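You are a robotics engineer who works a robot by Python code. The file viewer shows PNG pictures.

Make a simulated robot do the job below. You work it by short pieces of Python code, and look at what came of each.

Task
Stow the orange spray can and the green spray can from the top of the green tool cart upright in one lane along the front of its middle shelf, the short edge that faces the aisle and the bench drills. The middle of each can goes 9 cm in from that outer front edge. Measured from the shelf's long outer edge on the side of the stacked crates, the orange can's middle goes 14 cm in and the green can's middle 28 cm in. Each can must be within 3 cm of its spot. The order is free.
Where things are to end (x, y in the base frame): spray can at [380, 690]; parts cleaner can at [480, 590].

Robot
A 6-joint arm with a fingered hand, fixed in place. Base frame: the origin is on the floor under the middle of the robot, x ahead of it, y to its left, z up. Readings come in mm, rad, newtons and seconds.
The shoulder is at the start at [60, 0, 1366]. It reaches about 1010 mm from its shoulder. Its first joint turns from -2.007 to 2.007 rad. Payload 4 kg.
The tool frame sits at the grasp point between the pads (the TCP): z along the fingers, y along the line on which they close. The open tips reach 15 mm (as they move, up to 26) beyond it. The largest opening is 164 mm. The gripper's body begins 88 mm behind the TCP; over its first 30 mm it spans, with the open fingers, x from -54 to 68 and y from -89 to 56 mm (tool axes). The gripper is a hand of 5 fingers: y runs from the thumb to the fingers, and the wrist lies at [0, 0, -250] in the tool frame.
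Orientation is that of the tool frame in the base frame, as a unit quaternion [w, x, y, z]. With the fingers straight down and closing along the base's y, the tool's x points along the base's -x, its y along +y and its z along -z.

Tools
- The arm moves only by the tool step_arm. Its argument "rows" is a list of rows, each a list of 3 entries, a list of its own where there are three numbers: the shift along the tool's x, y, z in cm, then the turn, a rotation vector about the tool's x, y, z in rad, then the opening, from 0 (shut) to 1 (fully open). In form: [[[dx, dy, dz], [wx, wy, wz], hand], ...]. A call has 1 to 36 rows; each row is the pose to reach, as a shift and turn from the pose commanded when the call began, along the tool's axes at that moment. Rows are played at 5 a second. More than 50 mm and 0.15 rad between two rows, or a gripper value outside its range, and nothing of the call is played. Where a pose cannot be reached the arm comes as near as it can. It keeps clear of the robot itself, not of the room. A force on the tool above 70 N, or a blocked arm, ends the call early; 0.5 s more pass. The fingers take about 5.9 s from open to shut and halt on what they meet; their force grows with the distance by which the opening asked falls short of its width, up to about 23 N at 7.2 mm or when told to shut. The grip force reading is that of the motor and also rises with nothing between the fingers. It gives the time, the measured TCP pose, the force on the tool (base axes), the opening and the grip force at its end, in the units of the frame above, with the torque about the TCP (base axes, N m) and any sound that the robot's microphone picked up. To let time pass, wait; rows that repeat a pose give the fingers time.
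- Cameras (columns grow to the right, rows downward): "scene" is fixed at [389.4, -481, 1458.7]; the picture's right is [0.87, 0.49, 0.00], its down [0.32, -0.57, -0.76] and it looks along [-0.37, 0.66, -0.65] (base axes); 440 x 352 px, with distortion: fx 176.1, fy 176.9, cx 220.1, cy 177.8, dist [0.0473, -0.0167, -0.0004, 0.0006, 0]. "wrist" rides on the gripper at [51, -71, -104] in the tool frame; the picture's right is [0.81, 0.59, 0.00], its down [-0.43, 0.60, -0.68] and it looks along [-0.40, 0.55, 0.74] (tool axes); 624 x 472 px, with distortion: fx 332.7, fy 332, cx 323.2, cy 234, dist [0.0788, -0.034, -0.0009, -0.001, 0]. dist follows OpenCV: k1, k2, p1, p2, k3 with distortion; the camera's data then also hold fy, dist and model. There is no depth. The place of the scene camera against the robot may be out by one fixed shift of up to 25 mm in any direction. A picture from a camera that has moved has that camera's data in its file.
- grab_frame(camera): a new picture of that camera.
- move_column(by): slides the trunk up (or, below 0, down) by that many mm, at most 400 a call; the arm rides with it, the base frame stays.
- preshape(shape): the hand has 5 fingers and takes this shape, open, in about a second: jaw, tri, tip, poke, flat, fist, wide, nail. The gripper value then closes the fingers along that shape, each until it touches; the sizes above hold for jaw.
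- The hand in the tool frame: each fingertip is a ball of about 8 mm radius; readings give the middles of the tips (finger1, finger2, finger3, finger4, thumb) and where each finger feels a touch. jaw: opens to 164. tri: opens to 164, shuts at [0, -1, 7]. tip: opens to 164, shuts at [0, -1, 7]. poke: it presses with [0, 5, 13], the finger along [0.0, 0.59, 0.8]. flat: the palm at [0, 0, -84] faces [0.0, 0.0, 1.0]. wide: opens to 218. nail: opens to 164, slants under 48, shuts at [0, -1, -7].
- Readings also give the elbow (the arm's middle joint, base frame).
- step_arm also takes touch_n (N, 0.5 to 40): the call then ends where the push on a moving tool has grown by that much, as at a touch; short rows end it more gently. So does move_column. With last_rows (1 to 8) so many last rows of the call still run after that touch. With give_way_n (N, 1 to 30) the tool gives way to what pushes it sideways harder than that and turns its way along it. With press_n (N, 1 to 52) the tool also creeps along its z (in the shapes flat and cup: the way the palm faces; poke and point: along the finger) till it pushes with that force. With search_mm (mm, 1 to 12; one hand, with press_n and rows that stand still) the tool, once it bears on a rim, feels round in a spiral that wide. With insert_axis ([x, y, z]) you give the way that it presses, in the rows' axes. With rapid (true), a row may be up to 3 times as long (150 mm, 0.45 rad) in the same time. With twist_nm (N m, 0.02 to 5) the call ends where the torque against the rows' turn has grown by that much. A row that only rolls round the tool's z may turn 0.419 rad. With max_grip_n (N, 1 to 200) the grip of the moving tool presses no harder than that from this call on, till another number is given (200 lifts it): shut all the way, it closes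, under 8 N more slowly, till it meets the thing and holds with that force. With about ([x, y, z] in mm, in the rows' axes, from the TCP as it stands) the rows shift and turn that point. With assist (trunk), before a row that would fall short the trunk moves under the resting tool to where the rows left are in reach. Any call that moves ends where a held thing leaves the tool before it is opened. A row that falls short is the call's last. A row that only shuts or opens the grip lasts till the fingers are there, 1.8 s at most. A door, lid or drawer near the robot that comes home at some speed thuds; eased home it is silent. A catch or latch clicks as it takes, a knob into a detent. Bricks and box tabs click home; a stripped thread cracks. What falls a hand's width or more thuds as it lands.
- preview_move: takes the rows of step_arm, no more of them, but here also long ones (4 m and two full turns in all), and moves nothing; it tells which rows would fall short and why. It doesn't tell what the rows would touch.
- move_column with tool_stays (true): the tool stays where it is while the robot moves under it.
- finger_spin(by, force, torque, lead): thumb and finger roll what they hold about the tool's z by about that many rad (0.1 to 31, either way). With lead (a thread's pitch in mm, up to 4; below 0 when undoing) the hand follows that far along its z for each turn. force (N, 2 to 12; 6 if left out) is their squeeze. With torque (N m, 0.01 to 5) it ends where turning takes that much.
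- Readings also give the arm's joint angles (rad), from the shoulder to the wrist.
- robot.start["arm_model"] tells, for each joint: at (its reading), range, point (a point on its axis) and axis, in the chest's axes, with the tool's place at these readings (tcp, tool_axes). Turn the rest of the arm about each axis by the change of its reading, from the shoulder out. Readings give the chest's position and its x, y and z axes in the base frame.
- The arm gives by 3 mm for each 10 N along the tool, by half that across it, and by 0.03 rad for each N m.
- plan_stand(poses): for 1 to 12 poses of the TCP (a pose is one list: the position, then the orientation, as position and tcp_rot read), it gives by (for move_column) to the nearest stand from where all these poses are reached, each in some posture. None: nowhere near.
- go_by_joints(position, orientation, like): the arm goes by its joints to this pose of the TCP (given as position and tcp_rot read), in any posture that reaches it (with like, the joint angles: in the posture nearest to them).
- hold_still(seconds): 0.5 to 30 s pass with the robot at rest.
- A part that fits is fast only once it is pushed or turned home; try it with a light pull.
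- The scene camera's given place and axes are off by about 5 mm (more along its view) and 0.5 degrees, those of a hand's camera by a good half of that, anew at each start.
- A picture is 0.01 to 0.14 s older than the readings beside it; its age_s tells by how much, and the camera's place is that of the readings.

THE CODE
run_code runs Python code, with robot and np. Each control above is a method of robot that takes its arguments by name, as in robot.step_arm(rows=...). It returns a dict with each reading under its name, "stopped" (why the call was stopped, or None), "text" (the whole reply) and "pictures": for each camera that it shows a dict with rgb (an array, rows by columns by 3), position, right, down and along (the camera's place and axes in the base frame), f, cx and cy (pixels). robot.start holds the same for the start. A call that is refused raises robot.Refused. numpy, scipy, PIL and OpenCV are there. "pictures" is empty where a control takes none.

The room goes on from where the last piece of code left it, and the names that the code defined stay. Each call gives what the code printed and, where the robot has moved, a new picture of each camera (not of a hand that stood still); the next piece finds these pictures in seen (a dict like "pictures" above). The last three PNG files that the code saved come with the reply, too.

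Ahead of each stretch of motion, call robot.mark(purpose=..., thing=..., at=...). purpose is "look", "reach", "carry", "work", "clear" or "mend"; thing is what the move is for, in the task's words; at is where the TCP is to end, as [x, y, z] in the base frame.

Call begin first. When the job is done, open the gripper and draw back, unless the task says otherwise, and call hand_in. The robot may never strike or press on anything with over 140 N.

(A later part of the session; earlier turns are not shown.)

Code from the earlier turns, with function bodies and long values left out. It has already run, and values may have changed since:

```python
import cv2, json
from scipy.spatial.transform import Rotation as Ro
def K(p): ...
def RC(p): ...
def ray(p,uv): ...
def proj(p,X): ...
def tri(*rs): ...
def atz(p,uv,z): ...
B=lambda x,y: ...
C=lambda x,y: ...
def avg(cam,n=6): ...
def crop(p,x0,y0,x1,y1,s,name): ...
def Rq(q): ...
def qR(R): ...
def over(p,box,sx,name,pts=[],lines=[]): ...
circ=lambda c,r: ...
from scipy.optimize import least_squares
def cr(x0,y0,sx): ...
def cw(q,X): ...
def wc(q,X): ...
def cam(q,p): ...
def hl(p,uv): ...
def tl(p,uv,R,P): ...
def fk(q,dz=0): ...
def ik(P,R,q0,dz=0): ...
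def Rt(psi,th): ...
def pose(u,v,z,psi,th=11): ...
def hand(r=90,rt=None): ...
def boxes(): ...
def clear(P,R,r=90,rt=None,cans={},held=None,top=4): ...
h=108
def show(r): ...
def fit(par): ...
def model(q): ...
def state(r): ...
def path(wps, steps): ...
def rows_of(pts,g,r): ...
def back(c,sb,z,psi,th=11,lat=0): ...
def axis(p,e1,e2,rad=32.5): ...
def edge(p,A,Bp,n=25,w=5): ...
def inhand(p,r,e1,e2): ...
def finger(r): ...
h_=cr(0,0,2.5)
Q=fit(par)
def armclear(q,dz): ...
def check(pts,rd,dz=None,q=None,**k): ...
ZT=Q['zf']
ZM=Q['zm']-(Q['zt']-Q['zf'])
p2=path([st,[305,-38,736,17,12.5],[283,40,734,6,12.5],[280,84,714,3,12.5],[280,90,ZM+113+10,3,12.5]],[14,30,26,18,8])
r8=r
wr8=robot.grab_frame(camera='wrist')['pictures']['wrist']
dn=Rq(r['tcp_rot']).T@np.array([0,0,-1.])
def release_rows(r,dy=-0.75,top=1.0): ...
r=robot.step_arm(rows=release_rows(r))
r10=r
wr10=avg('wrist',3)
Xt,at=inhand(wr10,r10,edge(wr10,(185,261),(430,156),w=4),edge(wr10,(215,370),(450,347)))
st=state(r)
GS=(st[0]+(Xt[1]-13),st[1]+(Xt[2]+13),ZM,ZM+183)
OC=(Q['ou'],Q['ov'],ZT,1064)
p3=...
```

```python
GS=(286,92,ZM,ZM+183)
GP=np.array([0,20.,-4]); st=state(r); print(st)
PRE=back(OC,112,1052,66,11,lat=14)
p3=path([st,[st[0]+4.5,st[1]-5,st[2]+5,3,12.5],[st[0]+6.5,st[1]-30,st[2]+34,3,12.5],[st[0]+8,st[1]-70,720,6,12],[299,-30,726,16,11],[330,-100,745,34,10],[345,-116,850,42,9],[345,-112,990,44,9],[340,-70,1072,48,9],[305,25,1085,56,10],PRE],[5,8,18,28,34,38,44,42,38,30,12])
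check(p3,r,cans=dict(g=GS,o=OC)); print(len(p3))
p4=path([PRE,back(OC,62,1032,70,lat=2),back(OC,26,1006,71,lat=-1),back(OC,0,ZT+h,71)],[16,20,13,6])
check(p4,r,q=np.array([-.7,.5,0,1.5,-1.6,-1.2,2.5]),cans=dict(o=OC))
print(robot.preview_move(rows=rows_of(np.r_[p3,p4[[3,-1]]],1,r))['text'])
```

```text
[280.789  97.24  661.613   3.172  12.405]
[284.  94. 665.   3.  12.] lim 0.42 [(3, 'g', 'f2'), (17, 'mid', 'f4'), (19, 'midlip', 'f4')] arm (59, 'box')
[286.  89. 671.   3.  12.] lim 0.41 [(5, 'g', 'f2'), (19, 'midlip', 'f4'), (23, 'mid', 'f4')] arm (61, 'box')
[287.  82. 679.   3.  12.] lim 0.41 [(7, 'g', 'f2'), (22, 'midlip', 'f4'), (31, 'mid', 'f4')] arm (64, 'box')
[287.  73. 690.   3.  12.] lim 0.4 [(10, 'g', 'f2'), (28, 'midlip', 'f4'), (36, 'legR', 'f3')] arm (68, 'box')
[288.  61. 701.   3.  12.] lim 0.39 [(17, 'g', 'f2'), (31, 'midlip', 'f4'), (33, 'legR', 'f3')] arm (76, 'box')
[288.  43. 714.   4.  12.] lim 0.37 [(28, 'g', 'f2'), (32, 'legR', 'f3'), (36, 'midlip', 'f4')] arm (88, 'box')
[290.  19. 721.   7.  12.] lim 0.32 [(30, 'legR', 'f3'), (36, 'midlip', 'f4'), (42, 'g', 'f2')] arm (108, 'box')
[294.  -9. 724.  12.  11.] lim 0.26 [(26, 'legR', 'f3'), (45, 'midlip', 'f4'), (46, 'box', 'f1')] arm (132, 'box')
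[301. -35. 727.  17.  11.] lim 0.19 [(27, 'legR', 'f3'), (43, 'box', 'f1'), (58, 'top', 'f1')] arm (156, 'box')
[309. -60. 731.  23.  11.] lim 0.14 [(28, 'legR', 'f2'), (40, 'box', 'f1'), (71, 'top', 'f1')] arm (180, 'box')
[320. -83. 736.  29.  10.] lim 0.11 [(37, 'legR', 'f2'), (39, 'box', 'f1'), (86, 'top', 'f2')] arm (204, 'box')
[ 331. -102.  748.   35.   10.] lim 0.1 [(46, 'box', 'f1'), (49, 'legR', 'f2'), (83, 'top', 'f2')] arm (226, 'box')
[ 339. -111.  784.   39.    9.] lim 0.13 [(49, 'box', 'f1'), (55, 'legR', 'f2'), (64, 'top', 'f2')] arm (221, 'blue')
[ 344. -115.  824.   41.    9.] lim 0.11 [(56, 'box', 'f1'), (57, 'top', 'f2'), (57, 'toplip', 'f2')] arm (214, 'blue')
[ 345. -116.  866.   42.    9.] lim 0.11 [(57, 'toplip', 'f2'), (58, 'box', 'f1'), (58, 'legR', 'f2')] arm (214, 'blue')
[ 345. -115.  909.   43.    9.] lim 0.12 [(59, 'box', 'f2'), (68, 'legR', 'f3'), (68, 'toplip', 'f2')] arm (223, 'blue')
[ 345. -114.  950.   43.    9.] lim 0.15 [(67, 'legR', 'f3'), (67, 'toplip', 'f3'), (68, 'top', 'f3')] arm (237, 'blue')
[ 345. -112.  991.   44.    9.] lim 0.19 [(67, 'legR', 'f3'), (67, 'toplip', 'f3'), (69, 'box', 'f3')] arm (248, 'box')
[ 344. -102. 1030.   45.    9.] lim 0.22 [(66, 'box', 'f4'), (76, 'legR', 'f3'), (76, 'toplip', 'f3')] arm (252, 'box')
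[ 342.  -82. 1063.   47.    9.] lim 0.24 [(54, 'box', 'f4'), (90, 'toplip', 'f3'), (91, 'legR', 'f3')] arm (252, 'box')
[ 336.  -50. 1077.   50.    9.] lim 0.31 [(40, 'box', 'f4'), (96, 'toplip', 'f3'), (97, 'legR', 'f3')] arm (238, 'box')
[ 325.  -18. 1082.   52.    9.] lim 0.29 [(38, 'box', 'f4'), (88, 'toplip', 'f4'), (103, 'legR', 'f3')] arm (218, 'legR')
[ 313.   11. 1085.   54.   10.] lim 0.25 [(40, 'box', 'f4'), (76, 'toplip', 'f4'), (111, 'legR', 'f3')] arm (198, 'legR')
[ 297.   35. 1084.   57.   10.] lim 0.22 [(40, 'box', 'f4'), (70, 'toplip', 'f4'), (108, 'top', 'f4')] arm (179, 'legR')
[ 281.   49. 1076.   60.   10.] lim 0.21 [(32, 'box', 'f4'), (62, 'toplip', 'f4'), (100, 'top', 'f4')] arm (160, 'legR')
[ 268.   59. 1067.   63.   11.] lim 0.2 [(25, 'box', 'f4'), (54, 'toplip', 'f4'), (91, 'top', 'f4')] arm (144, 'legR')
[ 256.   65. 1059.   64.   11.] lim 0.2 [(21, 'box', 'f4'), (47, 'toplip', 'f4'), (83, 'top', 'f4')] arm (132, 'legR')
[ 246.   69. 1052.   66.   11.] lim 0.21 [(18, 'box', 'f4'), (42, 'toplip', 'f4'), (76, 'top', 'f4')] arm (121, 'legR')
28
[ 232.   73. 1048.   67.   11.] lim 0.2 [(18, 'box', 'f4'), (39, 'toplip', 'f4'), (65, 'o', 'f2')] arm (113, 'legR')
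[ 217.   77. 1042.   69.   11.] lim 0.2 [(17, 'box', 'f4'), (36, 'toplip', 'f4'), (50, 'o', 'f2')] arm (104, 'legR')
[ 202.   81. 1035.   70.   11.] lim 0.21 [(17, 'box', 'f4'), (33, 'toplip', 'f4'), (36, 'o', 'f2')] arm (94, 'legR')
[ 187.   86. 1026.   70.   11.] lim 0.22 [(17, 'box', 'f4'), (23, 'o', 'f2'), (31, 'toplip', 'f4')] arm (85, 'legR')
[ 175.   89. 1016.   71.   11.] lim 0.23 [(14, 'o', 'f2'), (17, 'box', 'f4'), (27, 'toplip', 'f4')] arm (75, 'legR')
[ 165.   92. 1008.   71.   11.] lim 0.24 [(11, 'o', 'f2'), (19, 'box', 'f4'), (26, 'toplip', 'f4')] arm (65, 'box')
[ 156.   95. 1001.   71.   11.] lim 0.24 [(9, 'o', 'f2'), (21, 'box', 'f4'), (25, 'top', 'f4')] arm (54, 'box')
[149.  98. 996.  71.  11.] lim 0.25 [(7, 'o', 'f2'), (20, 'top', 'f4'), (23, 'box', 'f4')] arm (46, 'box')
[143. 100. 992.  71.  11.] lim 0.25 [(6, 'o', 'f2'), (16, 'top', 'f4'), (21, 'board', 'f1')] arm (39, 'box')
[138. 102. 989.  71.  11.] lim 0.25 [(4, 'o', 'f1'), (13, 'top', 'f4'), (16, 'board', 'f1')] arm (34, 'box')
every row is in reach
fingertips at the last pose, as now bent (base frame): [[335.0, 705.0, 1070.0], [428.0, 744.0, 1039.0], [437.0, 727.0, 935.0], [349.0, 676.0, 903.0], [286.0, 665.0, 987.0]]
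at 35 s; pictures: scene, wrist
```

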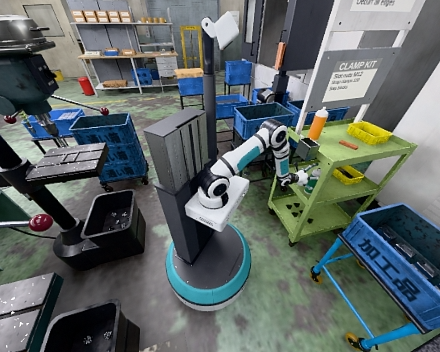

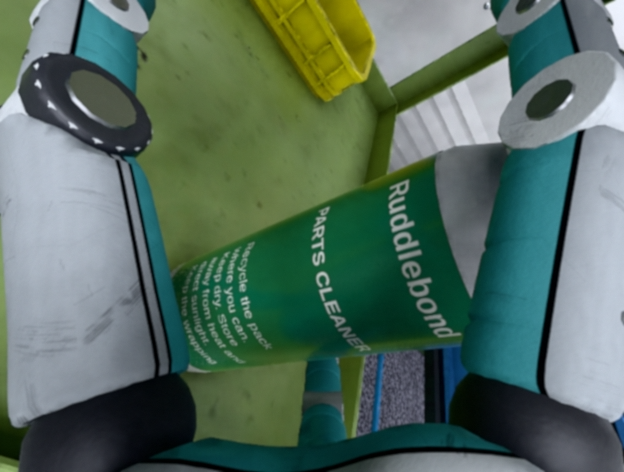

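```python
MID=[302,-38,727,18,11]
pa=path([st,[st[0]+4.5,st[1]-4,st[2]+4,3,12.5],[st[0]+6.5,st[1]-30,st[2]+34,3,12.5],[st[0]+8,st[1]-70,720,6,12],MID],[5,8,18,28,24])
robot.mark(purpose='clear',thing='green spray can',at=pose(*MID)[0].tolist())
r=robot.step_arm(rows=rows_of(pa,1,r)); show(r); r11=r
wr11=robot.grab_frame(camera='wrist')['pictures']['wrist']
over(cam(Q,wr11),(130,0,490,380),3,'a.png',lines=[cw(Q,circ([280,90,z],32.5)) for z in (ZM,ZM+157)]+model(Q)[2:4])
assert r['stopped'] is None
uv=proj(cam(Q,wr11),cw(Q,[284,92,ZM+120]))[0].astype(int); col=np.median(wr11['rgb'][uv[1]-10:uv[1]+10,uv[0]-10:uv[0]+10].reshape(-1,3),0); print(uv,col)
assert col[0]<0.55*col[1]
pb=path([state(r),[330,-100,745,34,10],[345,-116,850,42,9],[345,-112,990,44,9],[340,-70,1072,48,9],[305,25,1085,56,10],PRE],[22,36,44,42,38,30,12])
robot.mark(purpose='reach',thing='orange spray can',at=pose(*p4[-1])[0].tolist())
r=robot.step_arm(rows=rows_of(pb,1,r)); show(r); r12=r
wr12=avg('wrist',3)
over(cam(Q,wr12),(130,0,490,380),3,'b.png',lines=model(Q)[-4:-2])
```

```text
t: 37.9
position: [390.8, 500.6, 726.6]
tcp_rot: [-0.331, 0.661, 0.4, 0.542]
force: [0.5, -0.3, 0.9]
ft_torque: [0.0, 0.04, 0.02]
finger_gap: 163.8
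gripper_force: 0.0
shape: jaw
fingertips: [[85.5, -27.4, 6.0], [53.0, 72.7, 6.5], [-53.2, 73.1, 6.5], [-85.8, -27.9, 6.1], [0.8, -90.5, 7.3]]
joint angles: [-0.913, 0.674, 0.0, 2.304, -0.19, -1.216, 1.607]
elbow: [211.1, 201.2, 1169.7]
joints allow a turn about the tool's z of: [1.396, -4.538]
trunk travel left (down, up): [-445.0, 545.0]
chest position: [0.5, 2.3, 917.4]
chest axes: [[1.0, 0.0, -0.0008], [0.0, 1.0, -0.0023], [0.0008, 0.0023, 1.0]]
cart [301.629 -35.736 727.295]
[324 163] [11. 96. 66.]
t: 42.3
position: [419.6, 597.4, 1051.0]
tcp_rot: [-0.525, 0.435, 0.638, 0.357]
force: [-0.7, 0.3, 0.3]
ft_torque: [0.0, 0.0, 0.0]
finger_gap: 163.8
gripper_force: 0.0
shape: jaw
fingertips: [[85.5, -27.4, 6.0], [53.0, 72.7, 6.5], [-53.2, 73.1, 6.5], [-85.5, -28.3, 5.0], [0.8, -90.5, 7.3]]
joint angles: [-0.686, 0.457, 0.0, 1.503, -1.635, -1.215, 2.794]
elbow: [205.6, 121.9, 1217.2]
joints allow a turn about the tool's z of: [0.175, -5.76]
trunk travel left (down, up): [-445.0, 545.0]
chest position: [0.9, 2.3, 917.4]
chest axes: [[1.0, 0.0, -0.0012], [0.0, 1.0, -0.0023], [0.0012, 0.0023, 1.0]]
cart [ 245.153   67.716 1051.749]
at 43 s; pictures: scene, wrist, a.png, b.png
```

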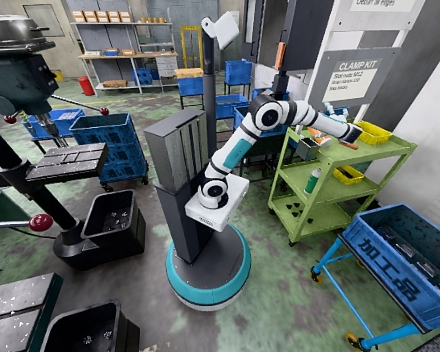

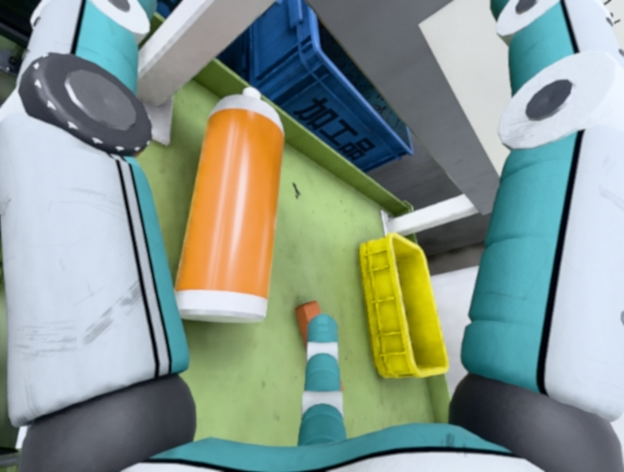

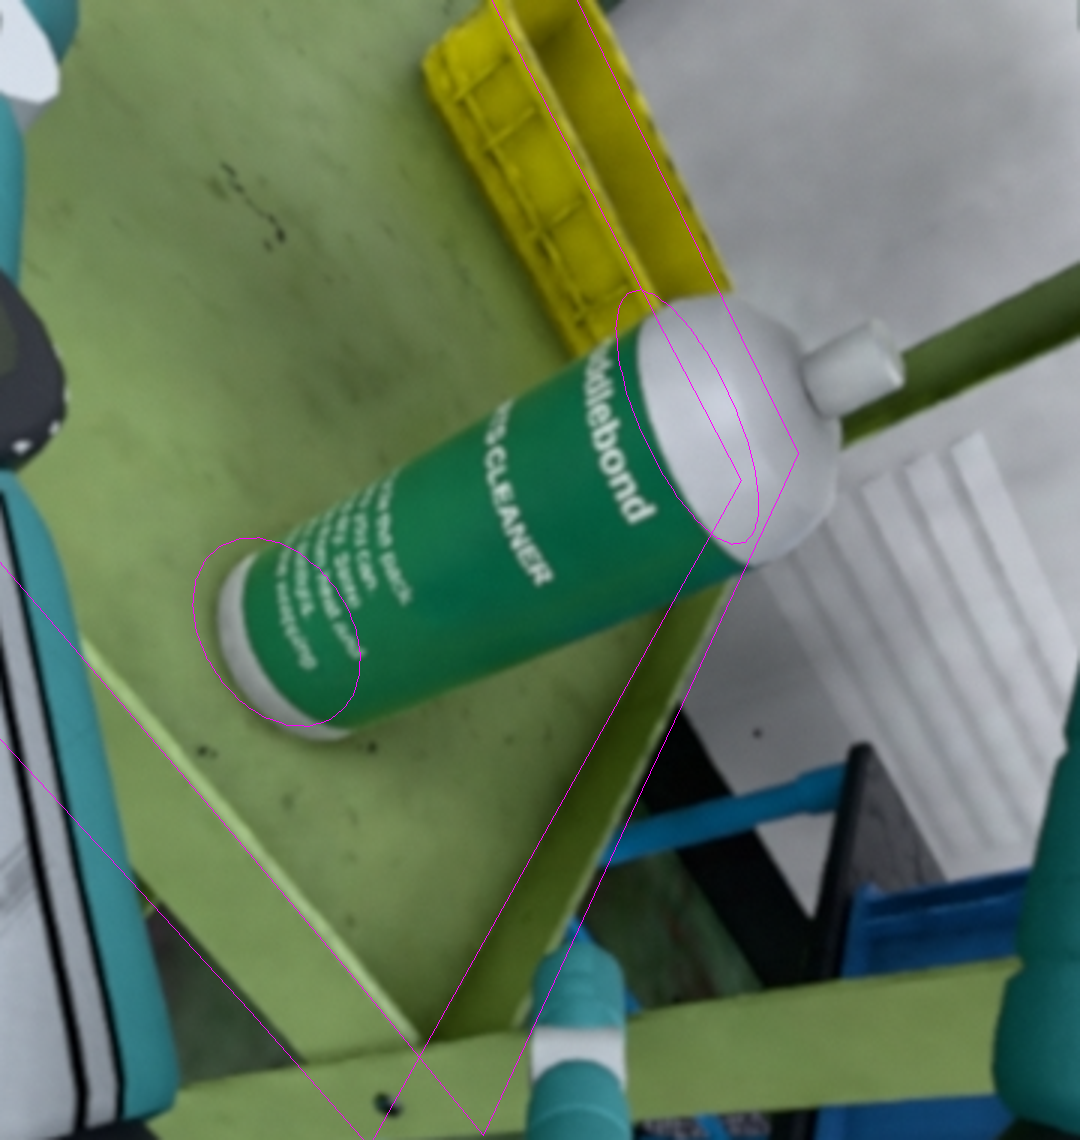

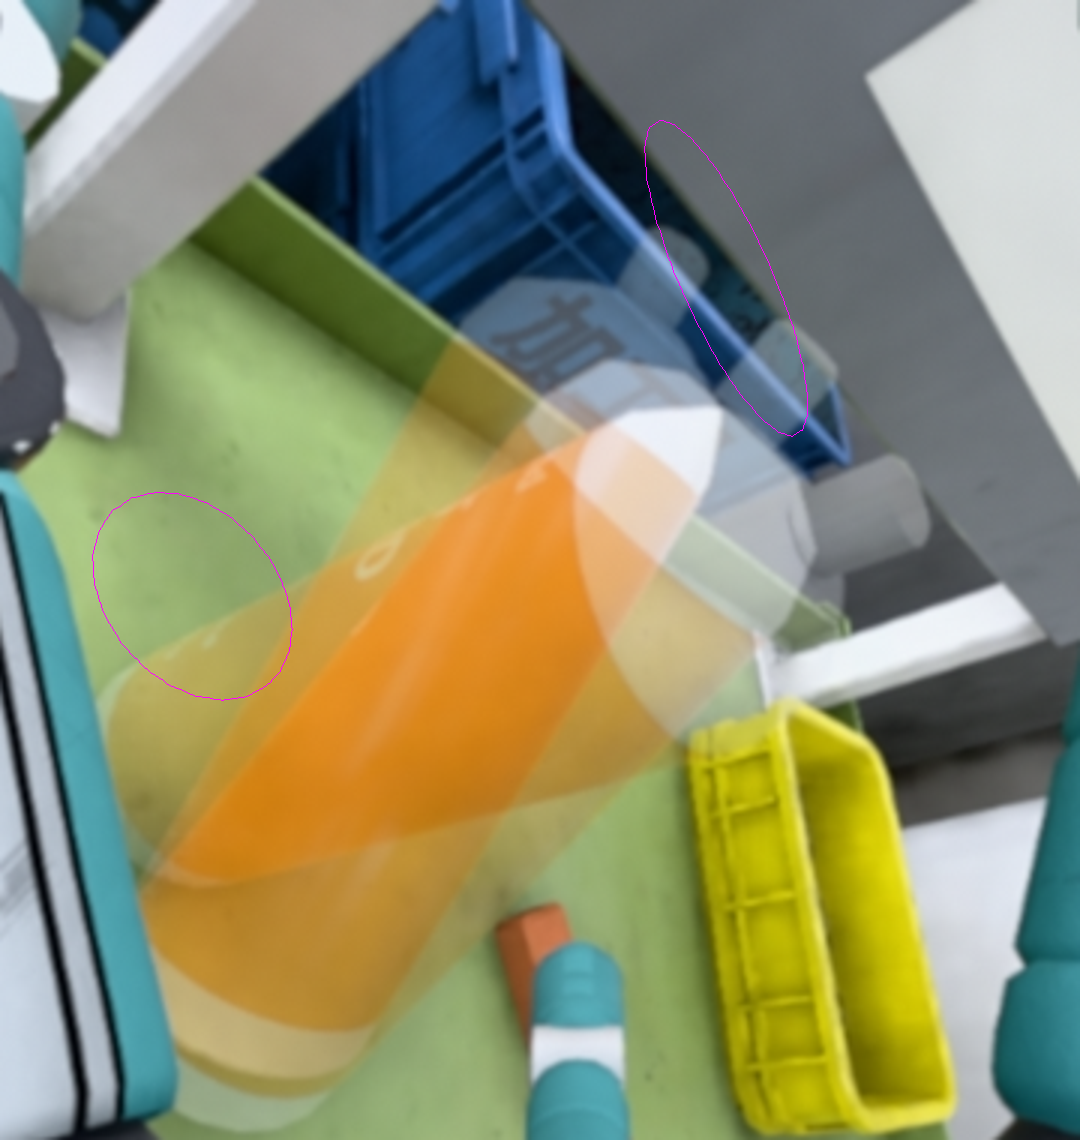

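```python
import time
wa=seen['wrist']; time.sleep(2)
wr13=robot.grab_frame(camera='wrist')['pictures']['wrist']; sc13=avg('scene',6); wr14=avg('wrist',3)
print(np.abs(wr13['rgb'].astype(float)-wr14['rgb']).mean(),np.abs(wa['rgb'].astype(float)-wr14['rgb']).mean())
over(cam(Q,wr14),(0,0,624,472),2.5,'a.png',lines=model(Q)[:2]+model(Q)[8:11])
S,N=hand(); 
over(cam(Q,sc13),(265,95,385,215),10,'b.png',lines=model(Q)[:10])
crop(sc13,285,100,365,180,14,'c.png')
```

```text
8.963967206287121 7.910444281471824
at 43 s; pictures: a.png, b.png, c.png
```

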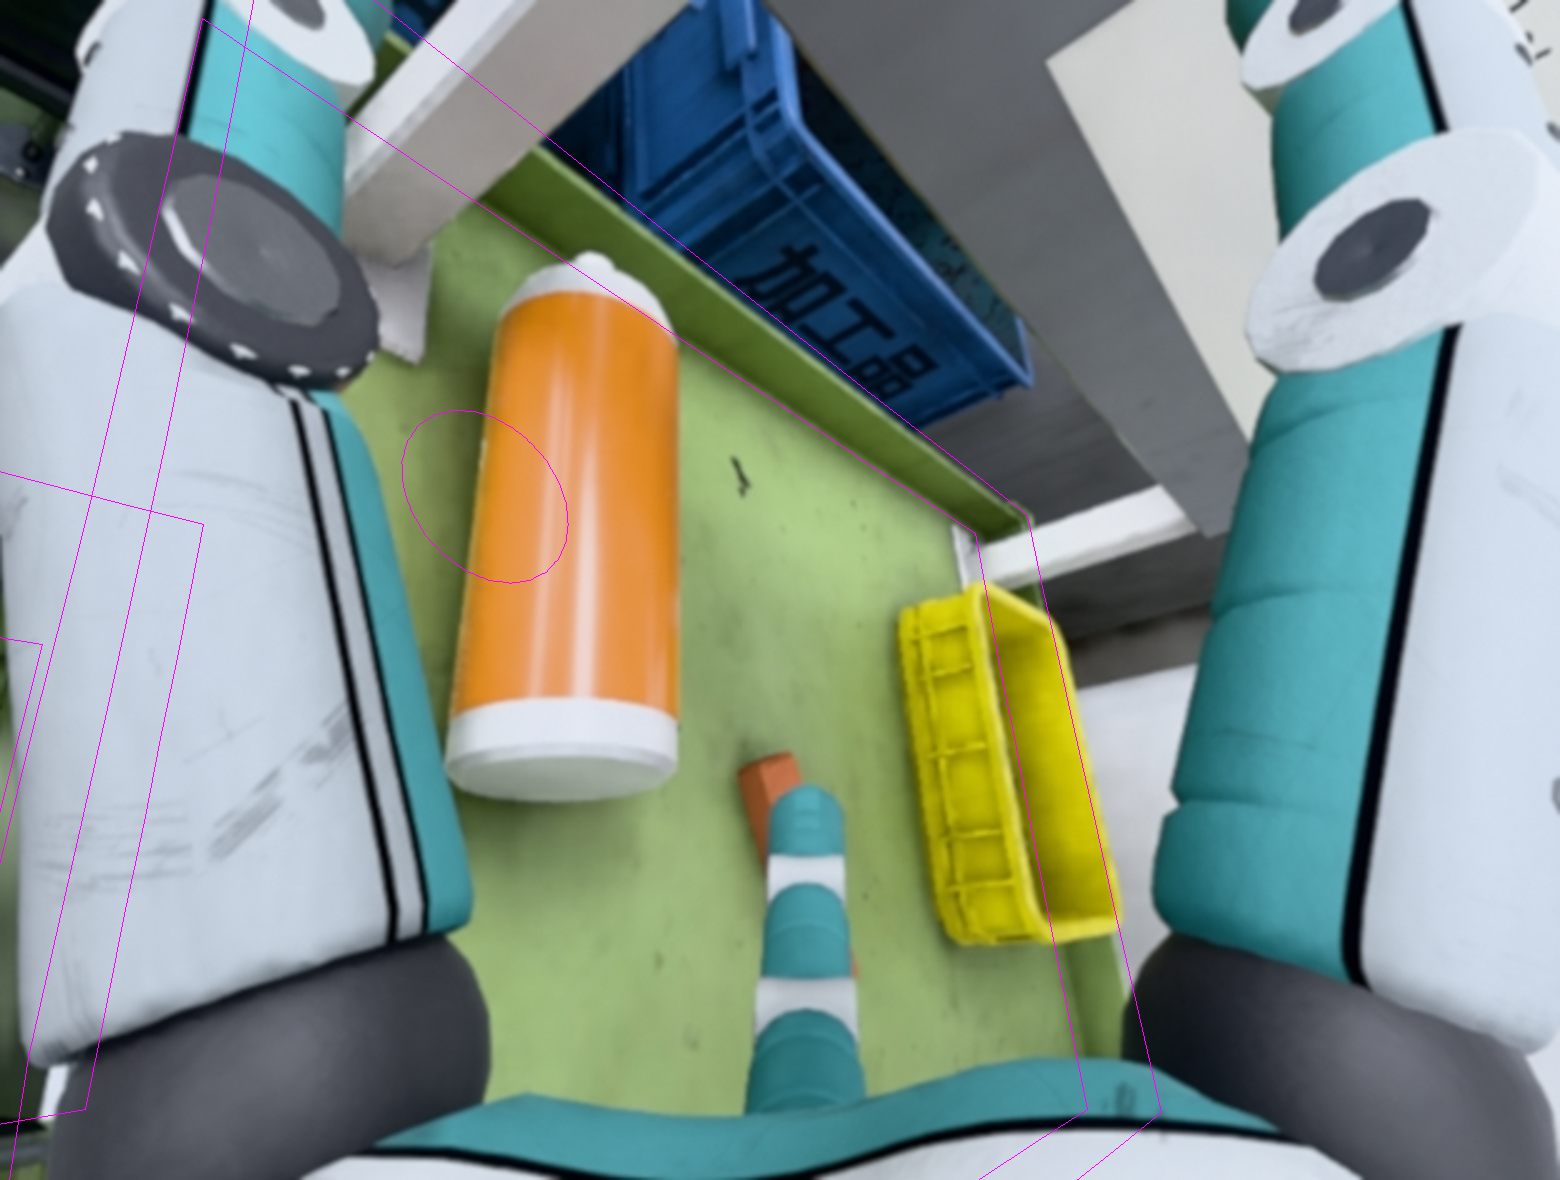

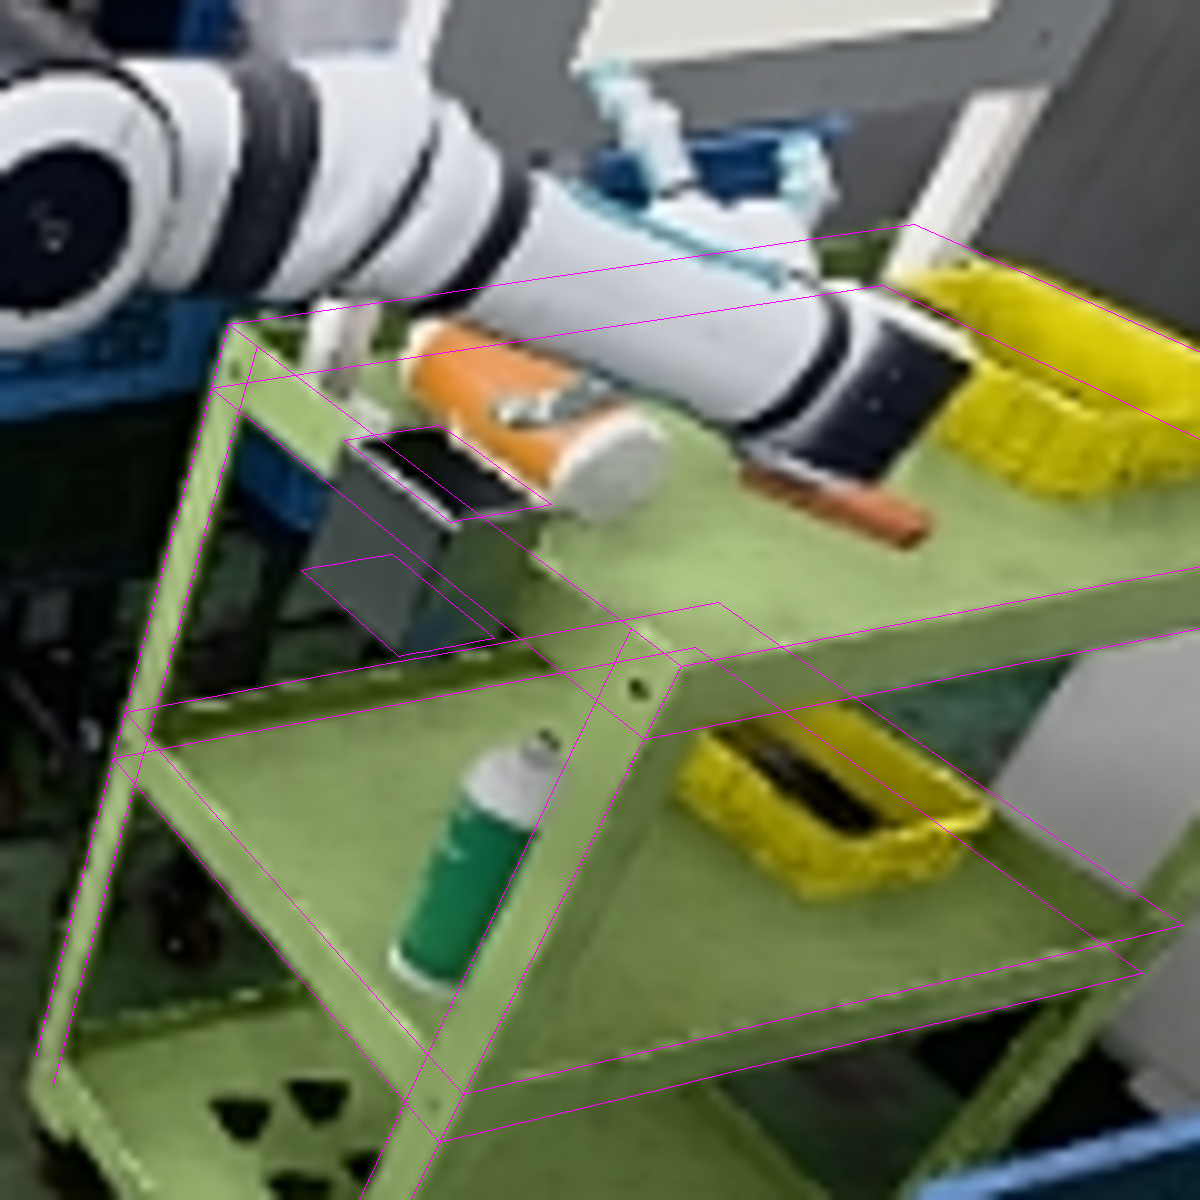

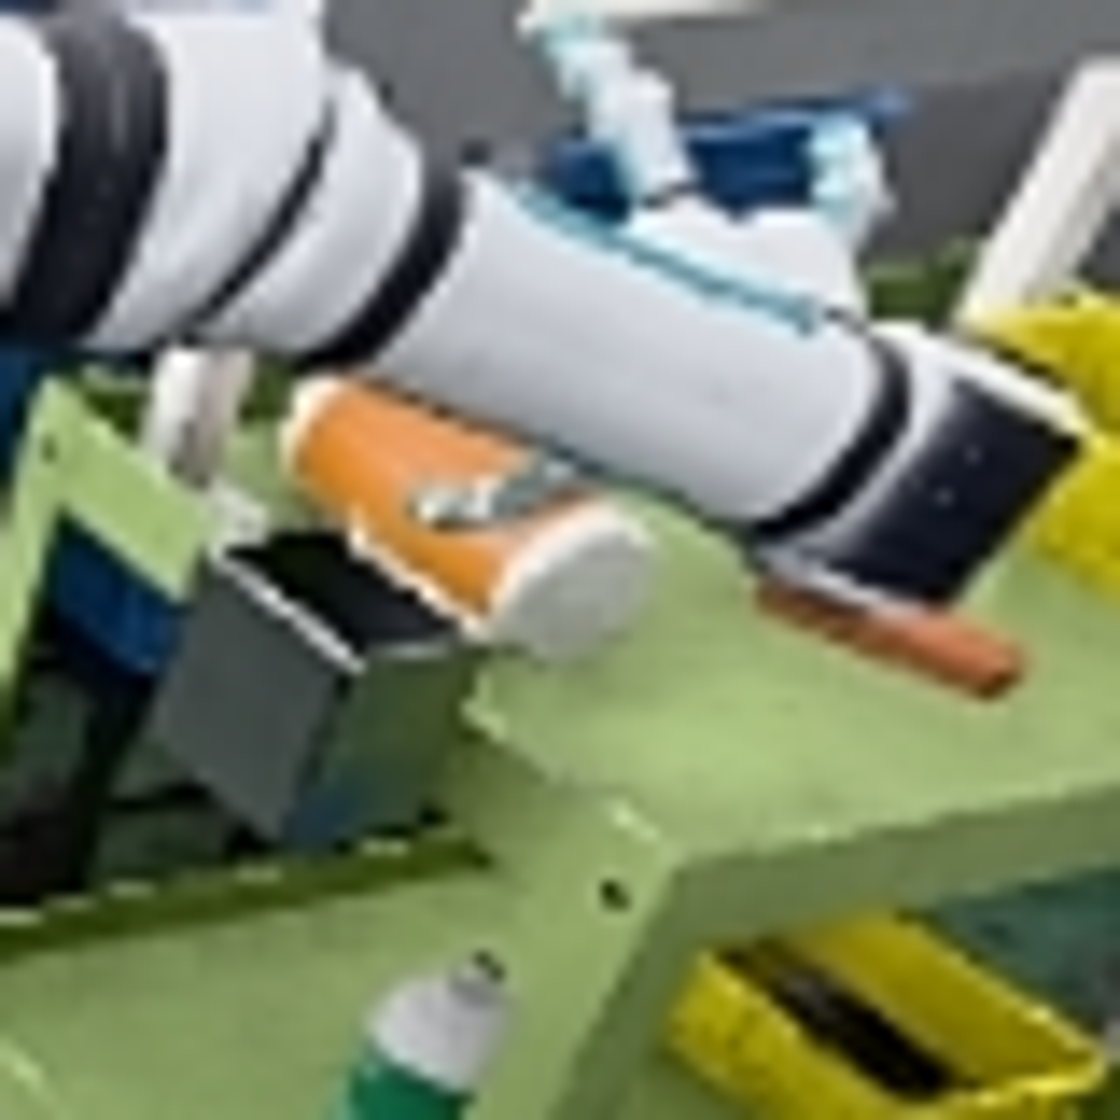

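```python
def ocen(p):
    im=p['rgb'].astype(float); m=((im[...,0]>1.25*im[...,1])&(im[...,1]>1.5*im[...,2])&(im[...,0]>120)).astype(np.uint8)
    m=cv2.morphologyEx(m,cv2.MORPH_CLOSE,np.ones((15,15),np.uint8))
    n,l,stt,c=cv2.connectedComponentsWithStats(m); i=1+stt[1:,4].argmax(); return c[i].round(1),stt[i]
print(ocen(wa),ocen(wr13),ocen(wr14))
for i in range(5):
    p=robot.grab_frame(camera='wrist')['pictures']['wrist']; print(ocen(p)); time.sleep(.4)
wr15=p; crop(p,130,40,430,400,3,'a.png')
```

```text
(array([233.3, 205.7]), array([  176,   109,   108,   189, 14403], dtype=int32)) (array([230.4, 198.9]), array([  181,   117,    90,   169, 10392], dtype=int32)) (array([230.4, 199.1]), array([  181,   117,    90,   170, 10392], dtype=int32))
(array([230.3, 199.1]), array([  181,   117,    90,   169, 10435], dtype=int32))
(array([230.4, 199. ]), array([  181,   117,    90,   169, 10428], dtype=int32))
(array([230.4, 199.1]), array([  181,   117,    90,   169, 10372], dtype=int32))
(array([230.4, 199. ]), array([  181,   117,    90,   170, 10402], dtype=int32))
(array([230.3, 199.3]), array([  181,   117,    90,   170, 10471], dtype=int32))
at 43 s; pictures: a.png
```

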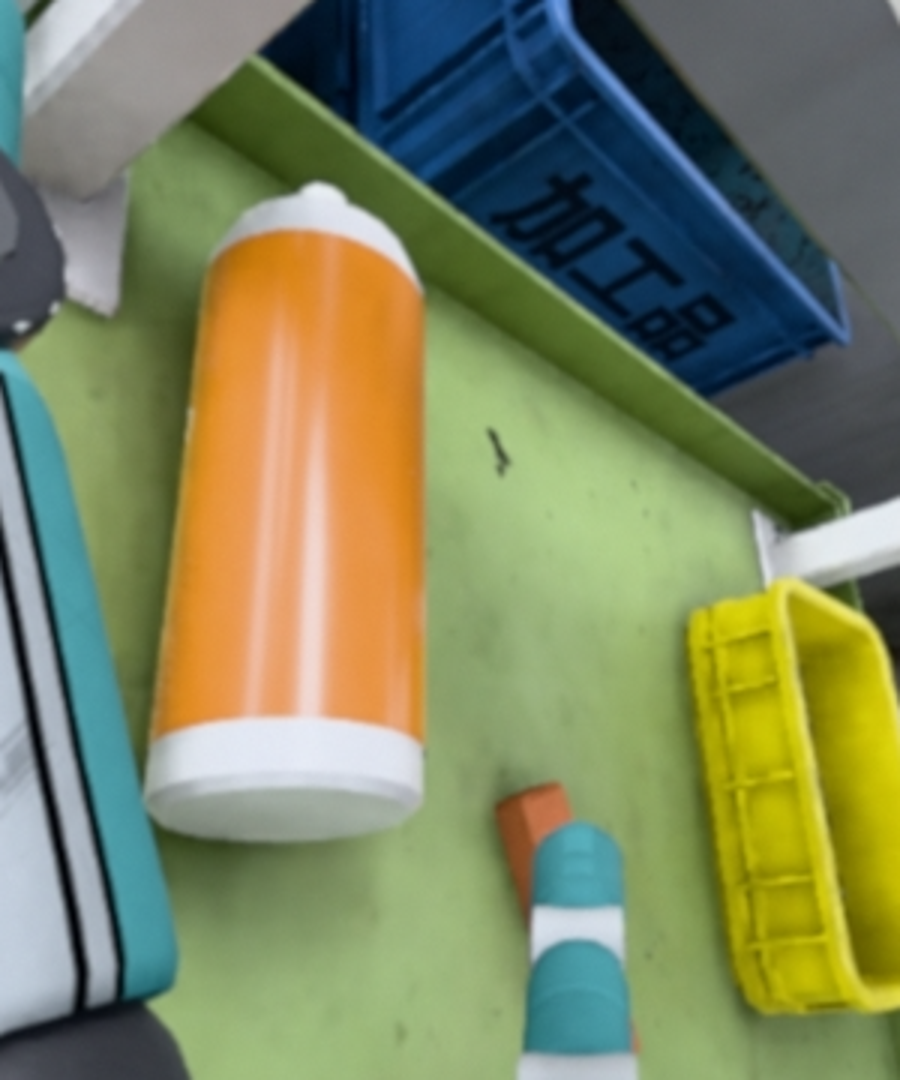

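```python
e1=edge(wr14,(198,135),(182,275),w=4); e2=edge(wr14,(271,145),(271,280),w=4)
X,a=axis(wr14,e1,e2); Xc=wc(Q,X); ac=wc(Q,X+a)-Xc; ac*=-np.sign(ac[0]); print(Xc,ac)
W14=cam(Q,wr14); j_=cr(130,40,3)
# fit with axis horizontal at floor+32.5
def resl(k):
    A=cw(Q,[200,k[0],ZT+32.5]); t=cw(Q,[200-np.cos(k[1]),k[0]+np.sin(k[1]),ZT+32.5])-A; out=[]
    for uv in e1+e2:
        o,d=ray(W14,uv); n=np.cross(d,t); n/=np.linalg.norm(n); out.append(abs((A-o)@n)-32.5)
    return out
S=least_squares(resl,[Xc[1],0.]); print(S.x,np.degrees(S.x[1]),S.fun)
A0=np.array([200,S.x[0],ZT+32.5]); AD=np.array([-np.cos(S.x[1]),np.sin(S.x[1]),0])
def hit(p,uv,rad=32.5,far=False):
    o,d=hl(p,uv); o=o-A0; op=o-AD*(o@AD); dp=d-AD*(d@AD); t=np.roots([dp@dp,2*op@dp,op@op-rad**2]).real; t=t.max() if far else t.min(); return (o+t*d)@AD
print('label top',hit(W14,j_(300,230)),'label bottom',hit(W14,j_(290,716)),'rim near',hit(W14,j_(290,775)),'rim far',hit(W14,j_(285,842),far=True))
S13=cam(Q,sc13); print('scene base',wc(Q,atz(S13,cr(285,100,14)(578,588),ZT+32.5)))
e11a=edge(wr11,(215,182),(340,109),w=4); e11b=edge(wr11,(252,242),(372,191),w=4); X,a=axis(wr11,e11a,e11b); print('green',wc(Q,X+a*(650-X[2])/a[2]),X+a*(650-X[2])/a[2],a)
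for n,uv in dict(board1=h_(775,5),board2=h_(1100,410),postR=h_(700,2),postR2=h_(440,232),postM=h_(350,205)).items():
    o,d=hl(W14,uv); print(n,[(o+d*(u-o[0])/d[0]).round(0) for u in (68,72)])
```

```text
edge [0.9 0.4] mad 0.14
edge [ 0.2 -0. ] mad 0.08
[302.38  102.55  918.214] [-0.998  0.064 -0.012]
[111.754   0.055] 3.15663332813672 [0.305 0.543 0.385 0.647]
label top 114.57625641055296 label bottom -28.41081846043694 rim near -41.92783211883514 rim far -44.35719305287009
scene base [232.229 114.515 913.487]
edge [ 2.7 -2.4] mad 0.39
edge [-1.1  2.9] mad 0.22
green [287.696  92.776 650.   ] [487.485 588.841 650.   ] [-0.044 -0.031  0.999]
board1 [array([  68.,   75., 1041.]), array([  72.,   73., 1042.])]
board2 [array([  68.,  332., 1041.]), array([  72.,  325., 1042.])]
postR [array([  68.,   62., 1027.]), array([  72.,   60., 1028.])]
postR2 [array([ 68.,  60., 911.]), array([ 72.,  58., 915.])]
postM [array([ 68.,  37., 901.]), array([ 72.,  36., 905.])]
at 43 s; pictures: none, as the robot has not moved
```

```python
MC=np.array([cw(Q,e)-cw(Q,[0,0,0]) for e in np.eye(3)]).T   # cart axes -> base
def lpose(G,a,th,phi,gam,yc,zc,up=0):
    a=np.array(a,float); z0=np.array([0,0,-1.]); t=np.radians(th); z=z0*np.cos(t)-a*np.sin(t); x=a*np.cos(t)+z0*np.sin(t)
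    R=Ro.from_rotvec(a*np.radians(phi)).as_matrix()@np.array([x,np.cross(z,x),z]).T
    return cw(Q,np.array(G)-R@[0,yc,zc+up]),MC@R@Ro.from_euler('z',gam,degrees=True).as_matrix()
_boxes=boxes
def boxes():
    b=_boxes(); b.update(stick=np.array([215,243,880,300,298,898.]),tray=np.array([110,380,880,300,520,935.]),foot=np.array([19,15,880,96,82,886.]),board=np.array([66,33,1041,73,535,1800.])); return b
def clear2(P,R,r=90,rt=None,free=[],held=None,top=3):
    S,N=hand(r,rt); X=wc(Q,P+S[:,:3]@R.T); rad=S[:,3]
    if held is not None:
        Bt,At=held; e1=np.cross(At,[0,0,1.]); e1/=np.linalg.norm(e1); e2=np.cross(At,e1)
        E=np.array([Bt+At*z+rr*(e1*np.cos(a)+e2*np.sin(a)) for z,rr in [(z,32.5) for z in np.linspace(0,175,14)]+[(204,8)] for a in np.linspace(0,2*np.pi,24,endpoint=False)])
        X=np.r_[X,wc(Q,P+E@R.T)]; rad=np.r_[rad,np.zeros(len(E))]; N=N+['can']*len(E)
    out=[]
    for k,b in boxes().items():
        d=np.linalg.norm(np.maximum(np.maximum(b[:3]-X,X-b[3:]),0),axis=1)-rad; i=d.argmin(); out.append((round(d[i]),k,N[i]))
    for k,(Bc,Ac) in enumerate(free):
        D=X-Bc; l=D@Ac; dr=np.linalg.norm(D-np.outer(l,Ac),axis=1)-32.5; dl=np.maximum(-l,l-183)
        d=np.hypot(np.maximum(dr,0),np.maximum(dl,0))-rad; i=d.argmin(); out.append((round(d[i]),f'can{k}',N[i]))
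    return sorted(out)[:top]
OB=A0-43*AD; print(OB)
G1=OB+75*AD
qd=np.array([-1.1,1.3,0,.7,0.1,1.1,-.4])
for dz in (-165,):
  for phi in (-10,10):
    for up in (70,0):
        P,R=lpose(G1,AD,-8,phi,-36,-19,0,up); q,e,m=ik(P,R,qd,dz); print('S1',phi,up,wc(Q,P-250*R[:,2]).round(),q.round(2),round(e,3),round(m,2),clear2(P,R,free=[(OB,AD)],top=4),armclear(q,dz))
  for be in (45,60):
    a2=np.array([-np.cos(np.radians(be)),-np.sin(np.radians(be)),0]); G2=np.array([245,127,ZT+32.5]); B2=G2-110*a2
    for up in (0,60):
        P,R=lpose(B2+75*a2,a2,-8,-10,-36,-19,0,up); q,e,m=ik(P,R,qd,dz); print('S1end',be,up,q.round(2),round(e,3),round(m,2),clear2(P,R,free=[(B2,a2)],top=4))
    for up in (60,0):
        P,R=lpose(G2,a2,8,0,0,19,1,up); q,e,m=ik(P,R,qd,dz); print('S2',be,up,q.round(2),round(e,3),round(m,2),clear2(P,R,free=[(B2,a2)],top=4),armclear(q,dz))
```

```text
[242.935 109.386 913.487]
S1 -10 70 [ 211.   75. 1229.] [-1.05  1.1   0.    0.8   0.09  1.03 -0.36] 0.0 0.38 [(26, 'board', 'f2'), (32, 'can0', 'f4'), (38, 'box', 'th'), (44, 'post', 'f1')] (67, 'board')
S1 -10 0 [ 201.   87. 1161.] [-1.06  1.28  0.    0.65  0.09  1.01 -0.35] 0.0 0.41 [(0, 'top', 'th'), (4, 'can0', 'f4'), (15, 'foot', 'f1'), (35, 'post', 'f1')] (58, 'board')
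S1 10 70 [ 217.  185. 1222.] [-1.01  1.43  0.    0.21  0.19  1.46 -0.34] 0.223 -0.05 [(32, 'can0', 'f4'), (34, 'board', 'f2'), (47, 'post', 'f1'), (58, 'stick', 'f3')] (90, 'board')
S1 10 0 [ 206.  173. 1154.] [-1.03  1.52  0.    0.21  0.19  1.39 -0.34] 0.199 0.02 [(-3, 'top', 'f4'), (4, 'can0', 'f4'), (31, 'foot', 'f1'), (35, 'post', 'f1')] (78, 'board')
S1end 45 0 [-0.9   1.51  0.    0.21  0.22  1.3  -1.35] 0.097 0.11 [(-4, 'stick', 'f4'), (0, 'top', 'th'), (4, 'can0', 'f4'), (58, 'toplipR', 'th')]
S1end 45 60 [-0.88  1.44  0.    0.21  0.22  1.39 -1.35] 0.086 0.03 [(25, 'can0', 'f4'), (54, 'toplipR', 'th'), (55, 'stick', 'f4'), (59, 'top', 'th')]
S2 45 60 [-1.03  1.13  0.    0.77 -0.13  1.17 -0.5 ] 0.0 0.24 [(18, 'box', 'f1'), (27, 'can0', 'f1'), (35, 'toplip', 'f1'), (65, 'top', 'f1')] (85, 'board')
S2 45 0 [-1.02  1.24  0.    0.72 -0.13  1.11 -0.5 ] 0.0 0.3 [(6, 'can0', 'f4'), (6, 'top', 'f1'), (21, 'toplip', 'f1'), (24, 'box', 'f1')] (91, 'board')
S1end 60 0 [-0.91  1.51  0.    0.21  0.23  1.32 -1.6 ] 0.151 0.1 [(-4, 'stick', 'f4'), (0, 'top', 'th'), (4, 'can0', 'f4'), (68, 'toplipR', 'th')]
S1end 60 60 [-0.9   1.44  0.    0.21  0.23  1.39 -1.6 ] 0.15 0.02 [(25, 'can0', 'f4'), (55, 'stick', 'f4'), (59, 'top', 'th'), (63, 'toplipR', 'th')]
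S2 60 60 [-1.01  1.1   0.    0.82 -0.11  1.12 -0.78] 0.0 0.3 [(14, 'box', 'f1'), (27, 'can0', 'f1'), (32, 'toplip', 'f1'), (64, 'legR', 'th')] (97, 'board')
S2 60 0 [-1.    1.22  0.    0.76 -0.11  1.06 -0.78] 0.0 0.35 [(6, 'can0', 'f4'), (6, 'top', 'f1'), (17, 'toplip', 'f1'), (20, 'box', 'f1')] (101, 'board')
at 43 s; pictures: none, as the robot has not moved
```

```python
H1=78; G1=OB+H1*AD; S1=dict(th=0,phi=-13,gam=-36,yc=-19.5,zc=1)
be=35; a2=np.array([-np.cos(np.radians(be)),-np.sin(np.radians(be)),0]); G2=np.array([255,124,ZT+32.5]); B2=G2-110*a2
dz=-200
for up in (90,0):
    P,R=lpose(G1,AD,up=up,**S1); q,e,m=ik(P,R,qd,dz); print('S1',up,wc(Q,P-250*R[:,2]).round(),q.round(2),round(e,3),round(m,2),clear2(P,R,free=[(OB,AD)],top=5),armclear(q,dz))
    P,R=lpose(B2+H1*a2,a2,up=up,**S1); q,e,m=ik(P,R,qd,dz); print('S1end',up,q.round(2),round(e,3),round(m,2),clear2(P,R,free=[(B2,a2)],top=4))
    P,R=lpose(G2,a2,8,0,0,19,1,up); q,e,m=ik(P,R,qd,dz); print('S2',up,q.round(2),round(e,3),round(m,2),clear2(P,R,free=[(B2,a2)],top=4),armclear(q,dz))
PH,RH=lpose(G1+[15,0,0],AD,up=90,**S1); qH,e,m=ik(PH,RH,qd,dz); qc=np.array(r['joint angles'])
for t in np.linspace(0,1,11):
    q=qc+(qH-qc)*t; P,R,_=fk(q,dz); print(round(t,1),wc(Q,P).round(0),clear2(P,R,free=[(OB,AD)],top=2),armclear(q,dz))
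qt,e,m=ik(np.array(r['position']),Rq(r['tcp_rot']),qc,dz); print(qt,m)
for t in np.linspace(0,1,11):
    q=qt+(qH-qt)*t; P,R,_=fk(q,dz); print(round(t,1),wc(Q,P).round(0),clear2(P,R,free=[(OB,AD)],top=2),armclear(q,dz))
```

```text
S1 90 [ 162.   56. 1250.] [-1.12  1.03  0.    0.8  -0.1   1.11 -0.2 ] 0.0 0.3 [(5, 'board', 'f2'), (24, 'post', 'wristj'), (42, 'box', 'th'), (55, 'can0', 'f2'), (65, 'toplip', 'th')] (19, 'board')
S1end 90 [-0.91  1.05  0.    0.76  0.12  1.13 -1.16] 0.0 0.28 [(53, 'box', 'f1'), (55, 'can0', 'f2'), (70, 'toplipR', 'th'), (72, 'toplip', 'f1')]
S2 90 [-1.03  1.06  0.    0.74 -0.14  1.29 -0.34] 0.0 0.12 [(37, 'box', 'f1'), (49, 'can0', 'f1'), (62, 'toplip', 'f1'), (84, 'board', 'wristj')] (84, 'board')
S1 0 [ 163.   76. 1162.] [-1.11  1.22  0.    0.65 -0.1   1.05 -0.21] 0.0 0.36 [(5, 'can0', 'f2'), (6, 'top', 'f1'), (8, 'foot', 'f1'), (20, 'board', 'wristj'), (26, 'post', 'wristj')] (20, 'board')
S1end 0 [-0.92  1.24  0.    0.62  0.12  1.08 -1.15] 0.0 0.33 [(5, 'can0', 'f2'), (6, 'top', 'f1'), (25, 'stick', 'f4'), (48, 'toplipR', 'th')]
S2 0 [-1.01  1.18  0.    0.75 -0.14  1.17 -0.33] 0.0 0.24 [(6, 'can0', 'f4'), (6, 'top', 'f1'), (21, 'toplip', 'th'), (26, 'box', 'th')] (94, 'board')
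0.0 [ 234.   48. 1300.] [(120, 'board', 'f1'), (125, 'post', 'f1')] (325, 'board')
0.1 [ 237.  117. 1307.] [(101, 'board', 'th'), (106, 'post', 'th')] (299, 'board')
0.2 [ 249.  175. 1307.] [(107, 'board', 'th'), (127, 'post', 'th')] (272, 'board')
0.3 [ 265.  220. 1296.] [(109, 'board', 'f1'), (150, 'post', 'cam')] (244, 'board')
0.4 [ 281.  251. 1272.] [(114, 'board', 'f1'), (149, 'post', 'cam')] (216, 'board')
0.5 [ 292.  266. 1236.] [(121, 'board', 'f1'), (153, 'post', 'cam')] (187, 'board')
0.6 [ 294.  265. 1190.] [(122, 'board', 'f1'), (150, 'post', 'cam')] (157, 'board')
0.7 [ 283.  248. 1138.] [(115, 'board', 'f1'), (132, 'post', 'wristj')] (127, 'board')
0.8 [ 260.  215. 1086.] [(81, 'can0', 'th'), (97, 'board', 'wristj')] (97, 'board')
0.9 [ 224.  169. 1041.] [(45, 'can0', 'th'), (65, 'board', 'wristj')] (65, 'board')
1.0 [ 180.  112. 1007.] [(19, 'board', 'f2'), (39, 'post', 'wristj')] (34, 'board')
[-0.689  0.823  0.     1.594 -1.465 -1.218  2.308] 0.1957694977844171
0.0 [ 234.   51. 1051.] [(17, 'box', 'f4'), (41, 'toplip', 'f4')] (122, 'legR')
0.1 [ 241.  118. 1049.] [(8, 'can0', 'f4'), (70, 'top', 'f4')] (126, 'legR')
0.2 [ 254.  173. 1051.] [(47, 'can0', 'th'), (76, 'top', 'f4')] (136, 'box')
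0.3 [ 270.  214. 1052.] [(53, 'can0', 'th'), (75, 'stick', 'f4')] (136, 'box')
0.4 [ 284.  240. 1051.] [(65, 'can0', 'th'), (79, 'stick', 'th')] (142, 'box')
0.5 [ 293.  251. 1045.] [(67, 'stick', 'th'), (73, 'can0', 'th')] (153, 'box')
0.6 [ 293.  247. 1036.] [(66, 'stick', 'th'), (68, 'can0', 'th')] (156, 'board')
0.7 [ 282.  230. 1024.] [(52, 'can0', 'th'), (66, 'top', 'th')] (126, 'board')
0.8 [ 258.  200. 1013.] [(29, 'can0', 'th'), (68, 'top', 'th')] (95, 'board')
0.9 [ 223.  161. 1006.] [(17, 'can0', 'f1'), (65, 'board', 'wristj')] (65, 'board')
1.0 [ 180.  112. 1007.] [(19, 'board', 'f2'), (39, 'post', 'wristj')] (34, 'board')
at 43 s; pictures: none, as the robot has not moved
```

```python
H1=74; G1=OB+H1*AD; S1=dict(th=-2,phi=-12,gam=-36,yc=-19.5,zc=1.5)
PH,RH=lpose(G1+[32,0,0],AD,up=88,**S1); qH,e,m=ik(PH,RH,qd,dz); print(qH,m,clear2(PH,RH,free=[(OB,AD)]),armclear(qH,dz))
PG,RG_=lpose(G1,AD,**S1); print(clear2(PG,RG_,free=[(OB,AD)],top=5))
robot.mark(purpose='mend',thing='orange spray can',at=PG.tolist())
r=robot.move_column(by=250); assert r['stopped'] is None
r=robot.go_by_joints(position=PH.tolist(),orientation=qR(RH),like=qH.tolist()); show(r); r16=r
wr16=avg('wrist',2)
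def canlines(Bc,Ac):
    e1=np.cross(Ac,[0,0,1.]); e1/=np.linalg.norm(e1); e2=np.cross(Ac,e1)
    return [cw(Q,[Bc+Ac*z+32.5*(e1*np.cos(a)+e2*np.sin(a)) for a in np.linspace(0,2*np.pi,25)]) for z in (0,80,157)]
over(cam(Q,wr16),(0,0,624,472),2.5,'a.png',lines=canlines(OB,AD)+model(Q)[:1])
crop(avg('scene',3),260,20,400,180,8,'b.png')
```

```text
[-1.058  0.985  0.     0.875 -0.038  1.072 -0.292] 0.34183383866700745 [(42, 'box', 'th'), (43, 'board', 'f2'), (55, 'can0', 'th')] (67, 'board')
[(5, 'top', 'th'), (6, 'can0', 'f2'), (12, 'foot', 'f1'), (33, 'board', 'wristj'), (36, 'post', 'f1')]
t: 52.1
position: [442.8, 663.1, 1005.5]
tcp_rot: [0.055, 0.103, 0.989, 0.089]
force: [-0.2, -0.3, 1.1]
ft_torque: [-0.03, -0.02, 0.0]
finger_gap: 163.8
gripper_force: 0.1
shape: jaw
fingertips: [[85.5, -27.4, 6.0], [53.0, 72.7, 6.5], [-53.2, 73.1, 6.5], [-85.5, -28.3, 5.0], [0.8, -90.5, 7.3]]
joint angles: [-1.056, 0.967, 0.0, 0.906, -0.037, 1.059, -0.293]
elbow: [214.9, 273.4, 1335.1]
trunk travel left (down, up): [-695.0, 295.0]
chest position: [0.9, 4.3, 1167.2]
chest axes: [[1.0, 0.0, -0.001], [0.0, 1.0, -0.0033], [0.001, 0.0033, 1.0]]
cart [ 192.923  129.484 1013.161]
at 52 s; pictures: scene, wrist, a.png, b.png
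```

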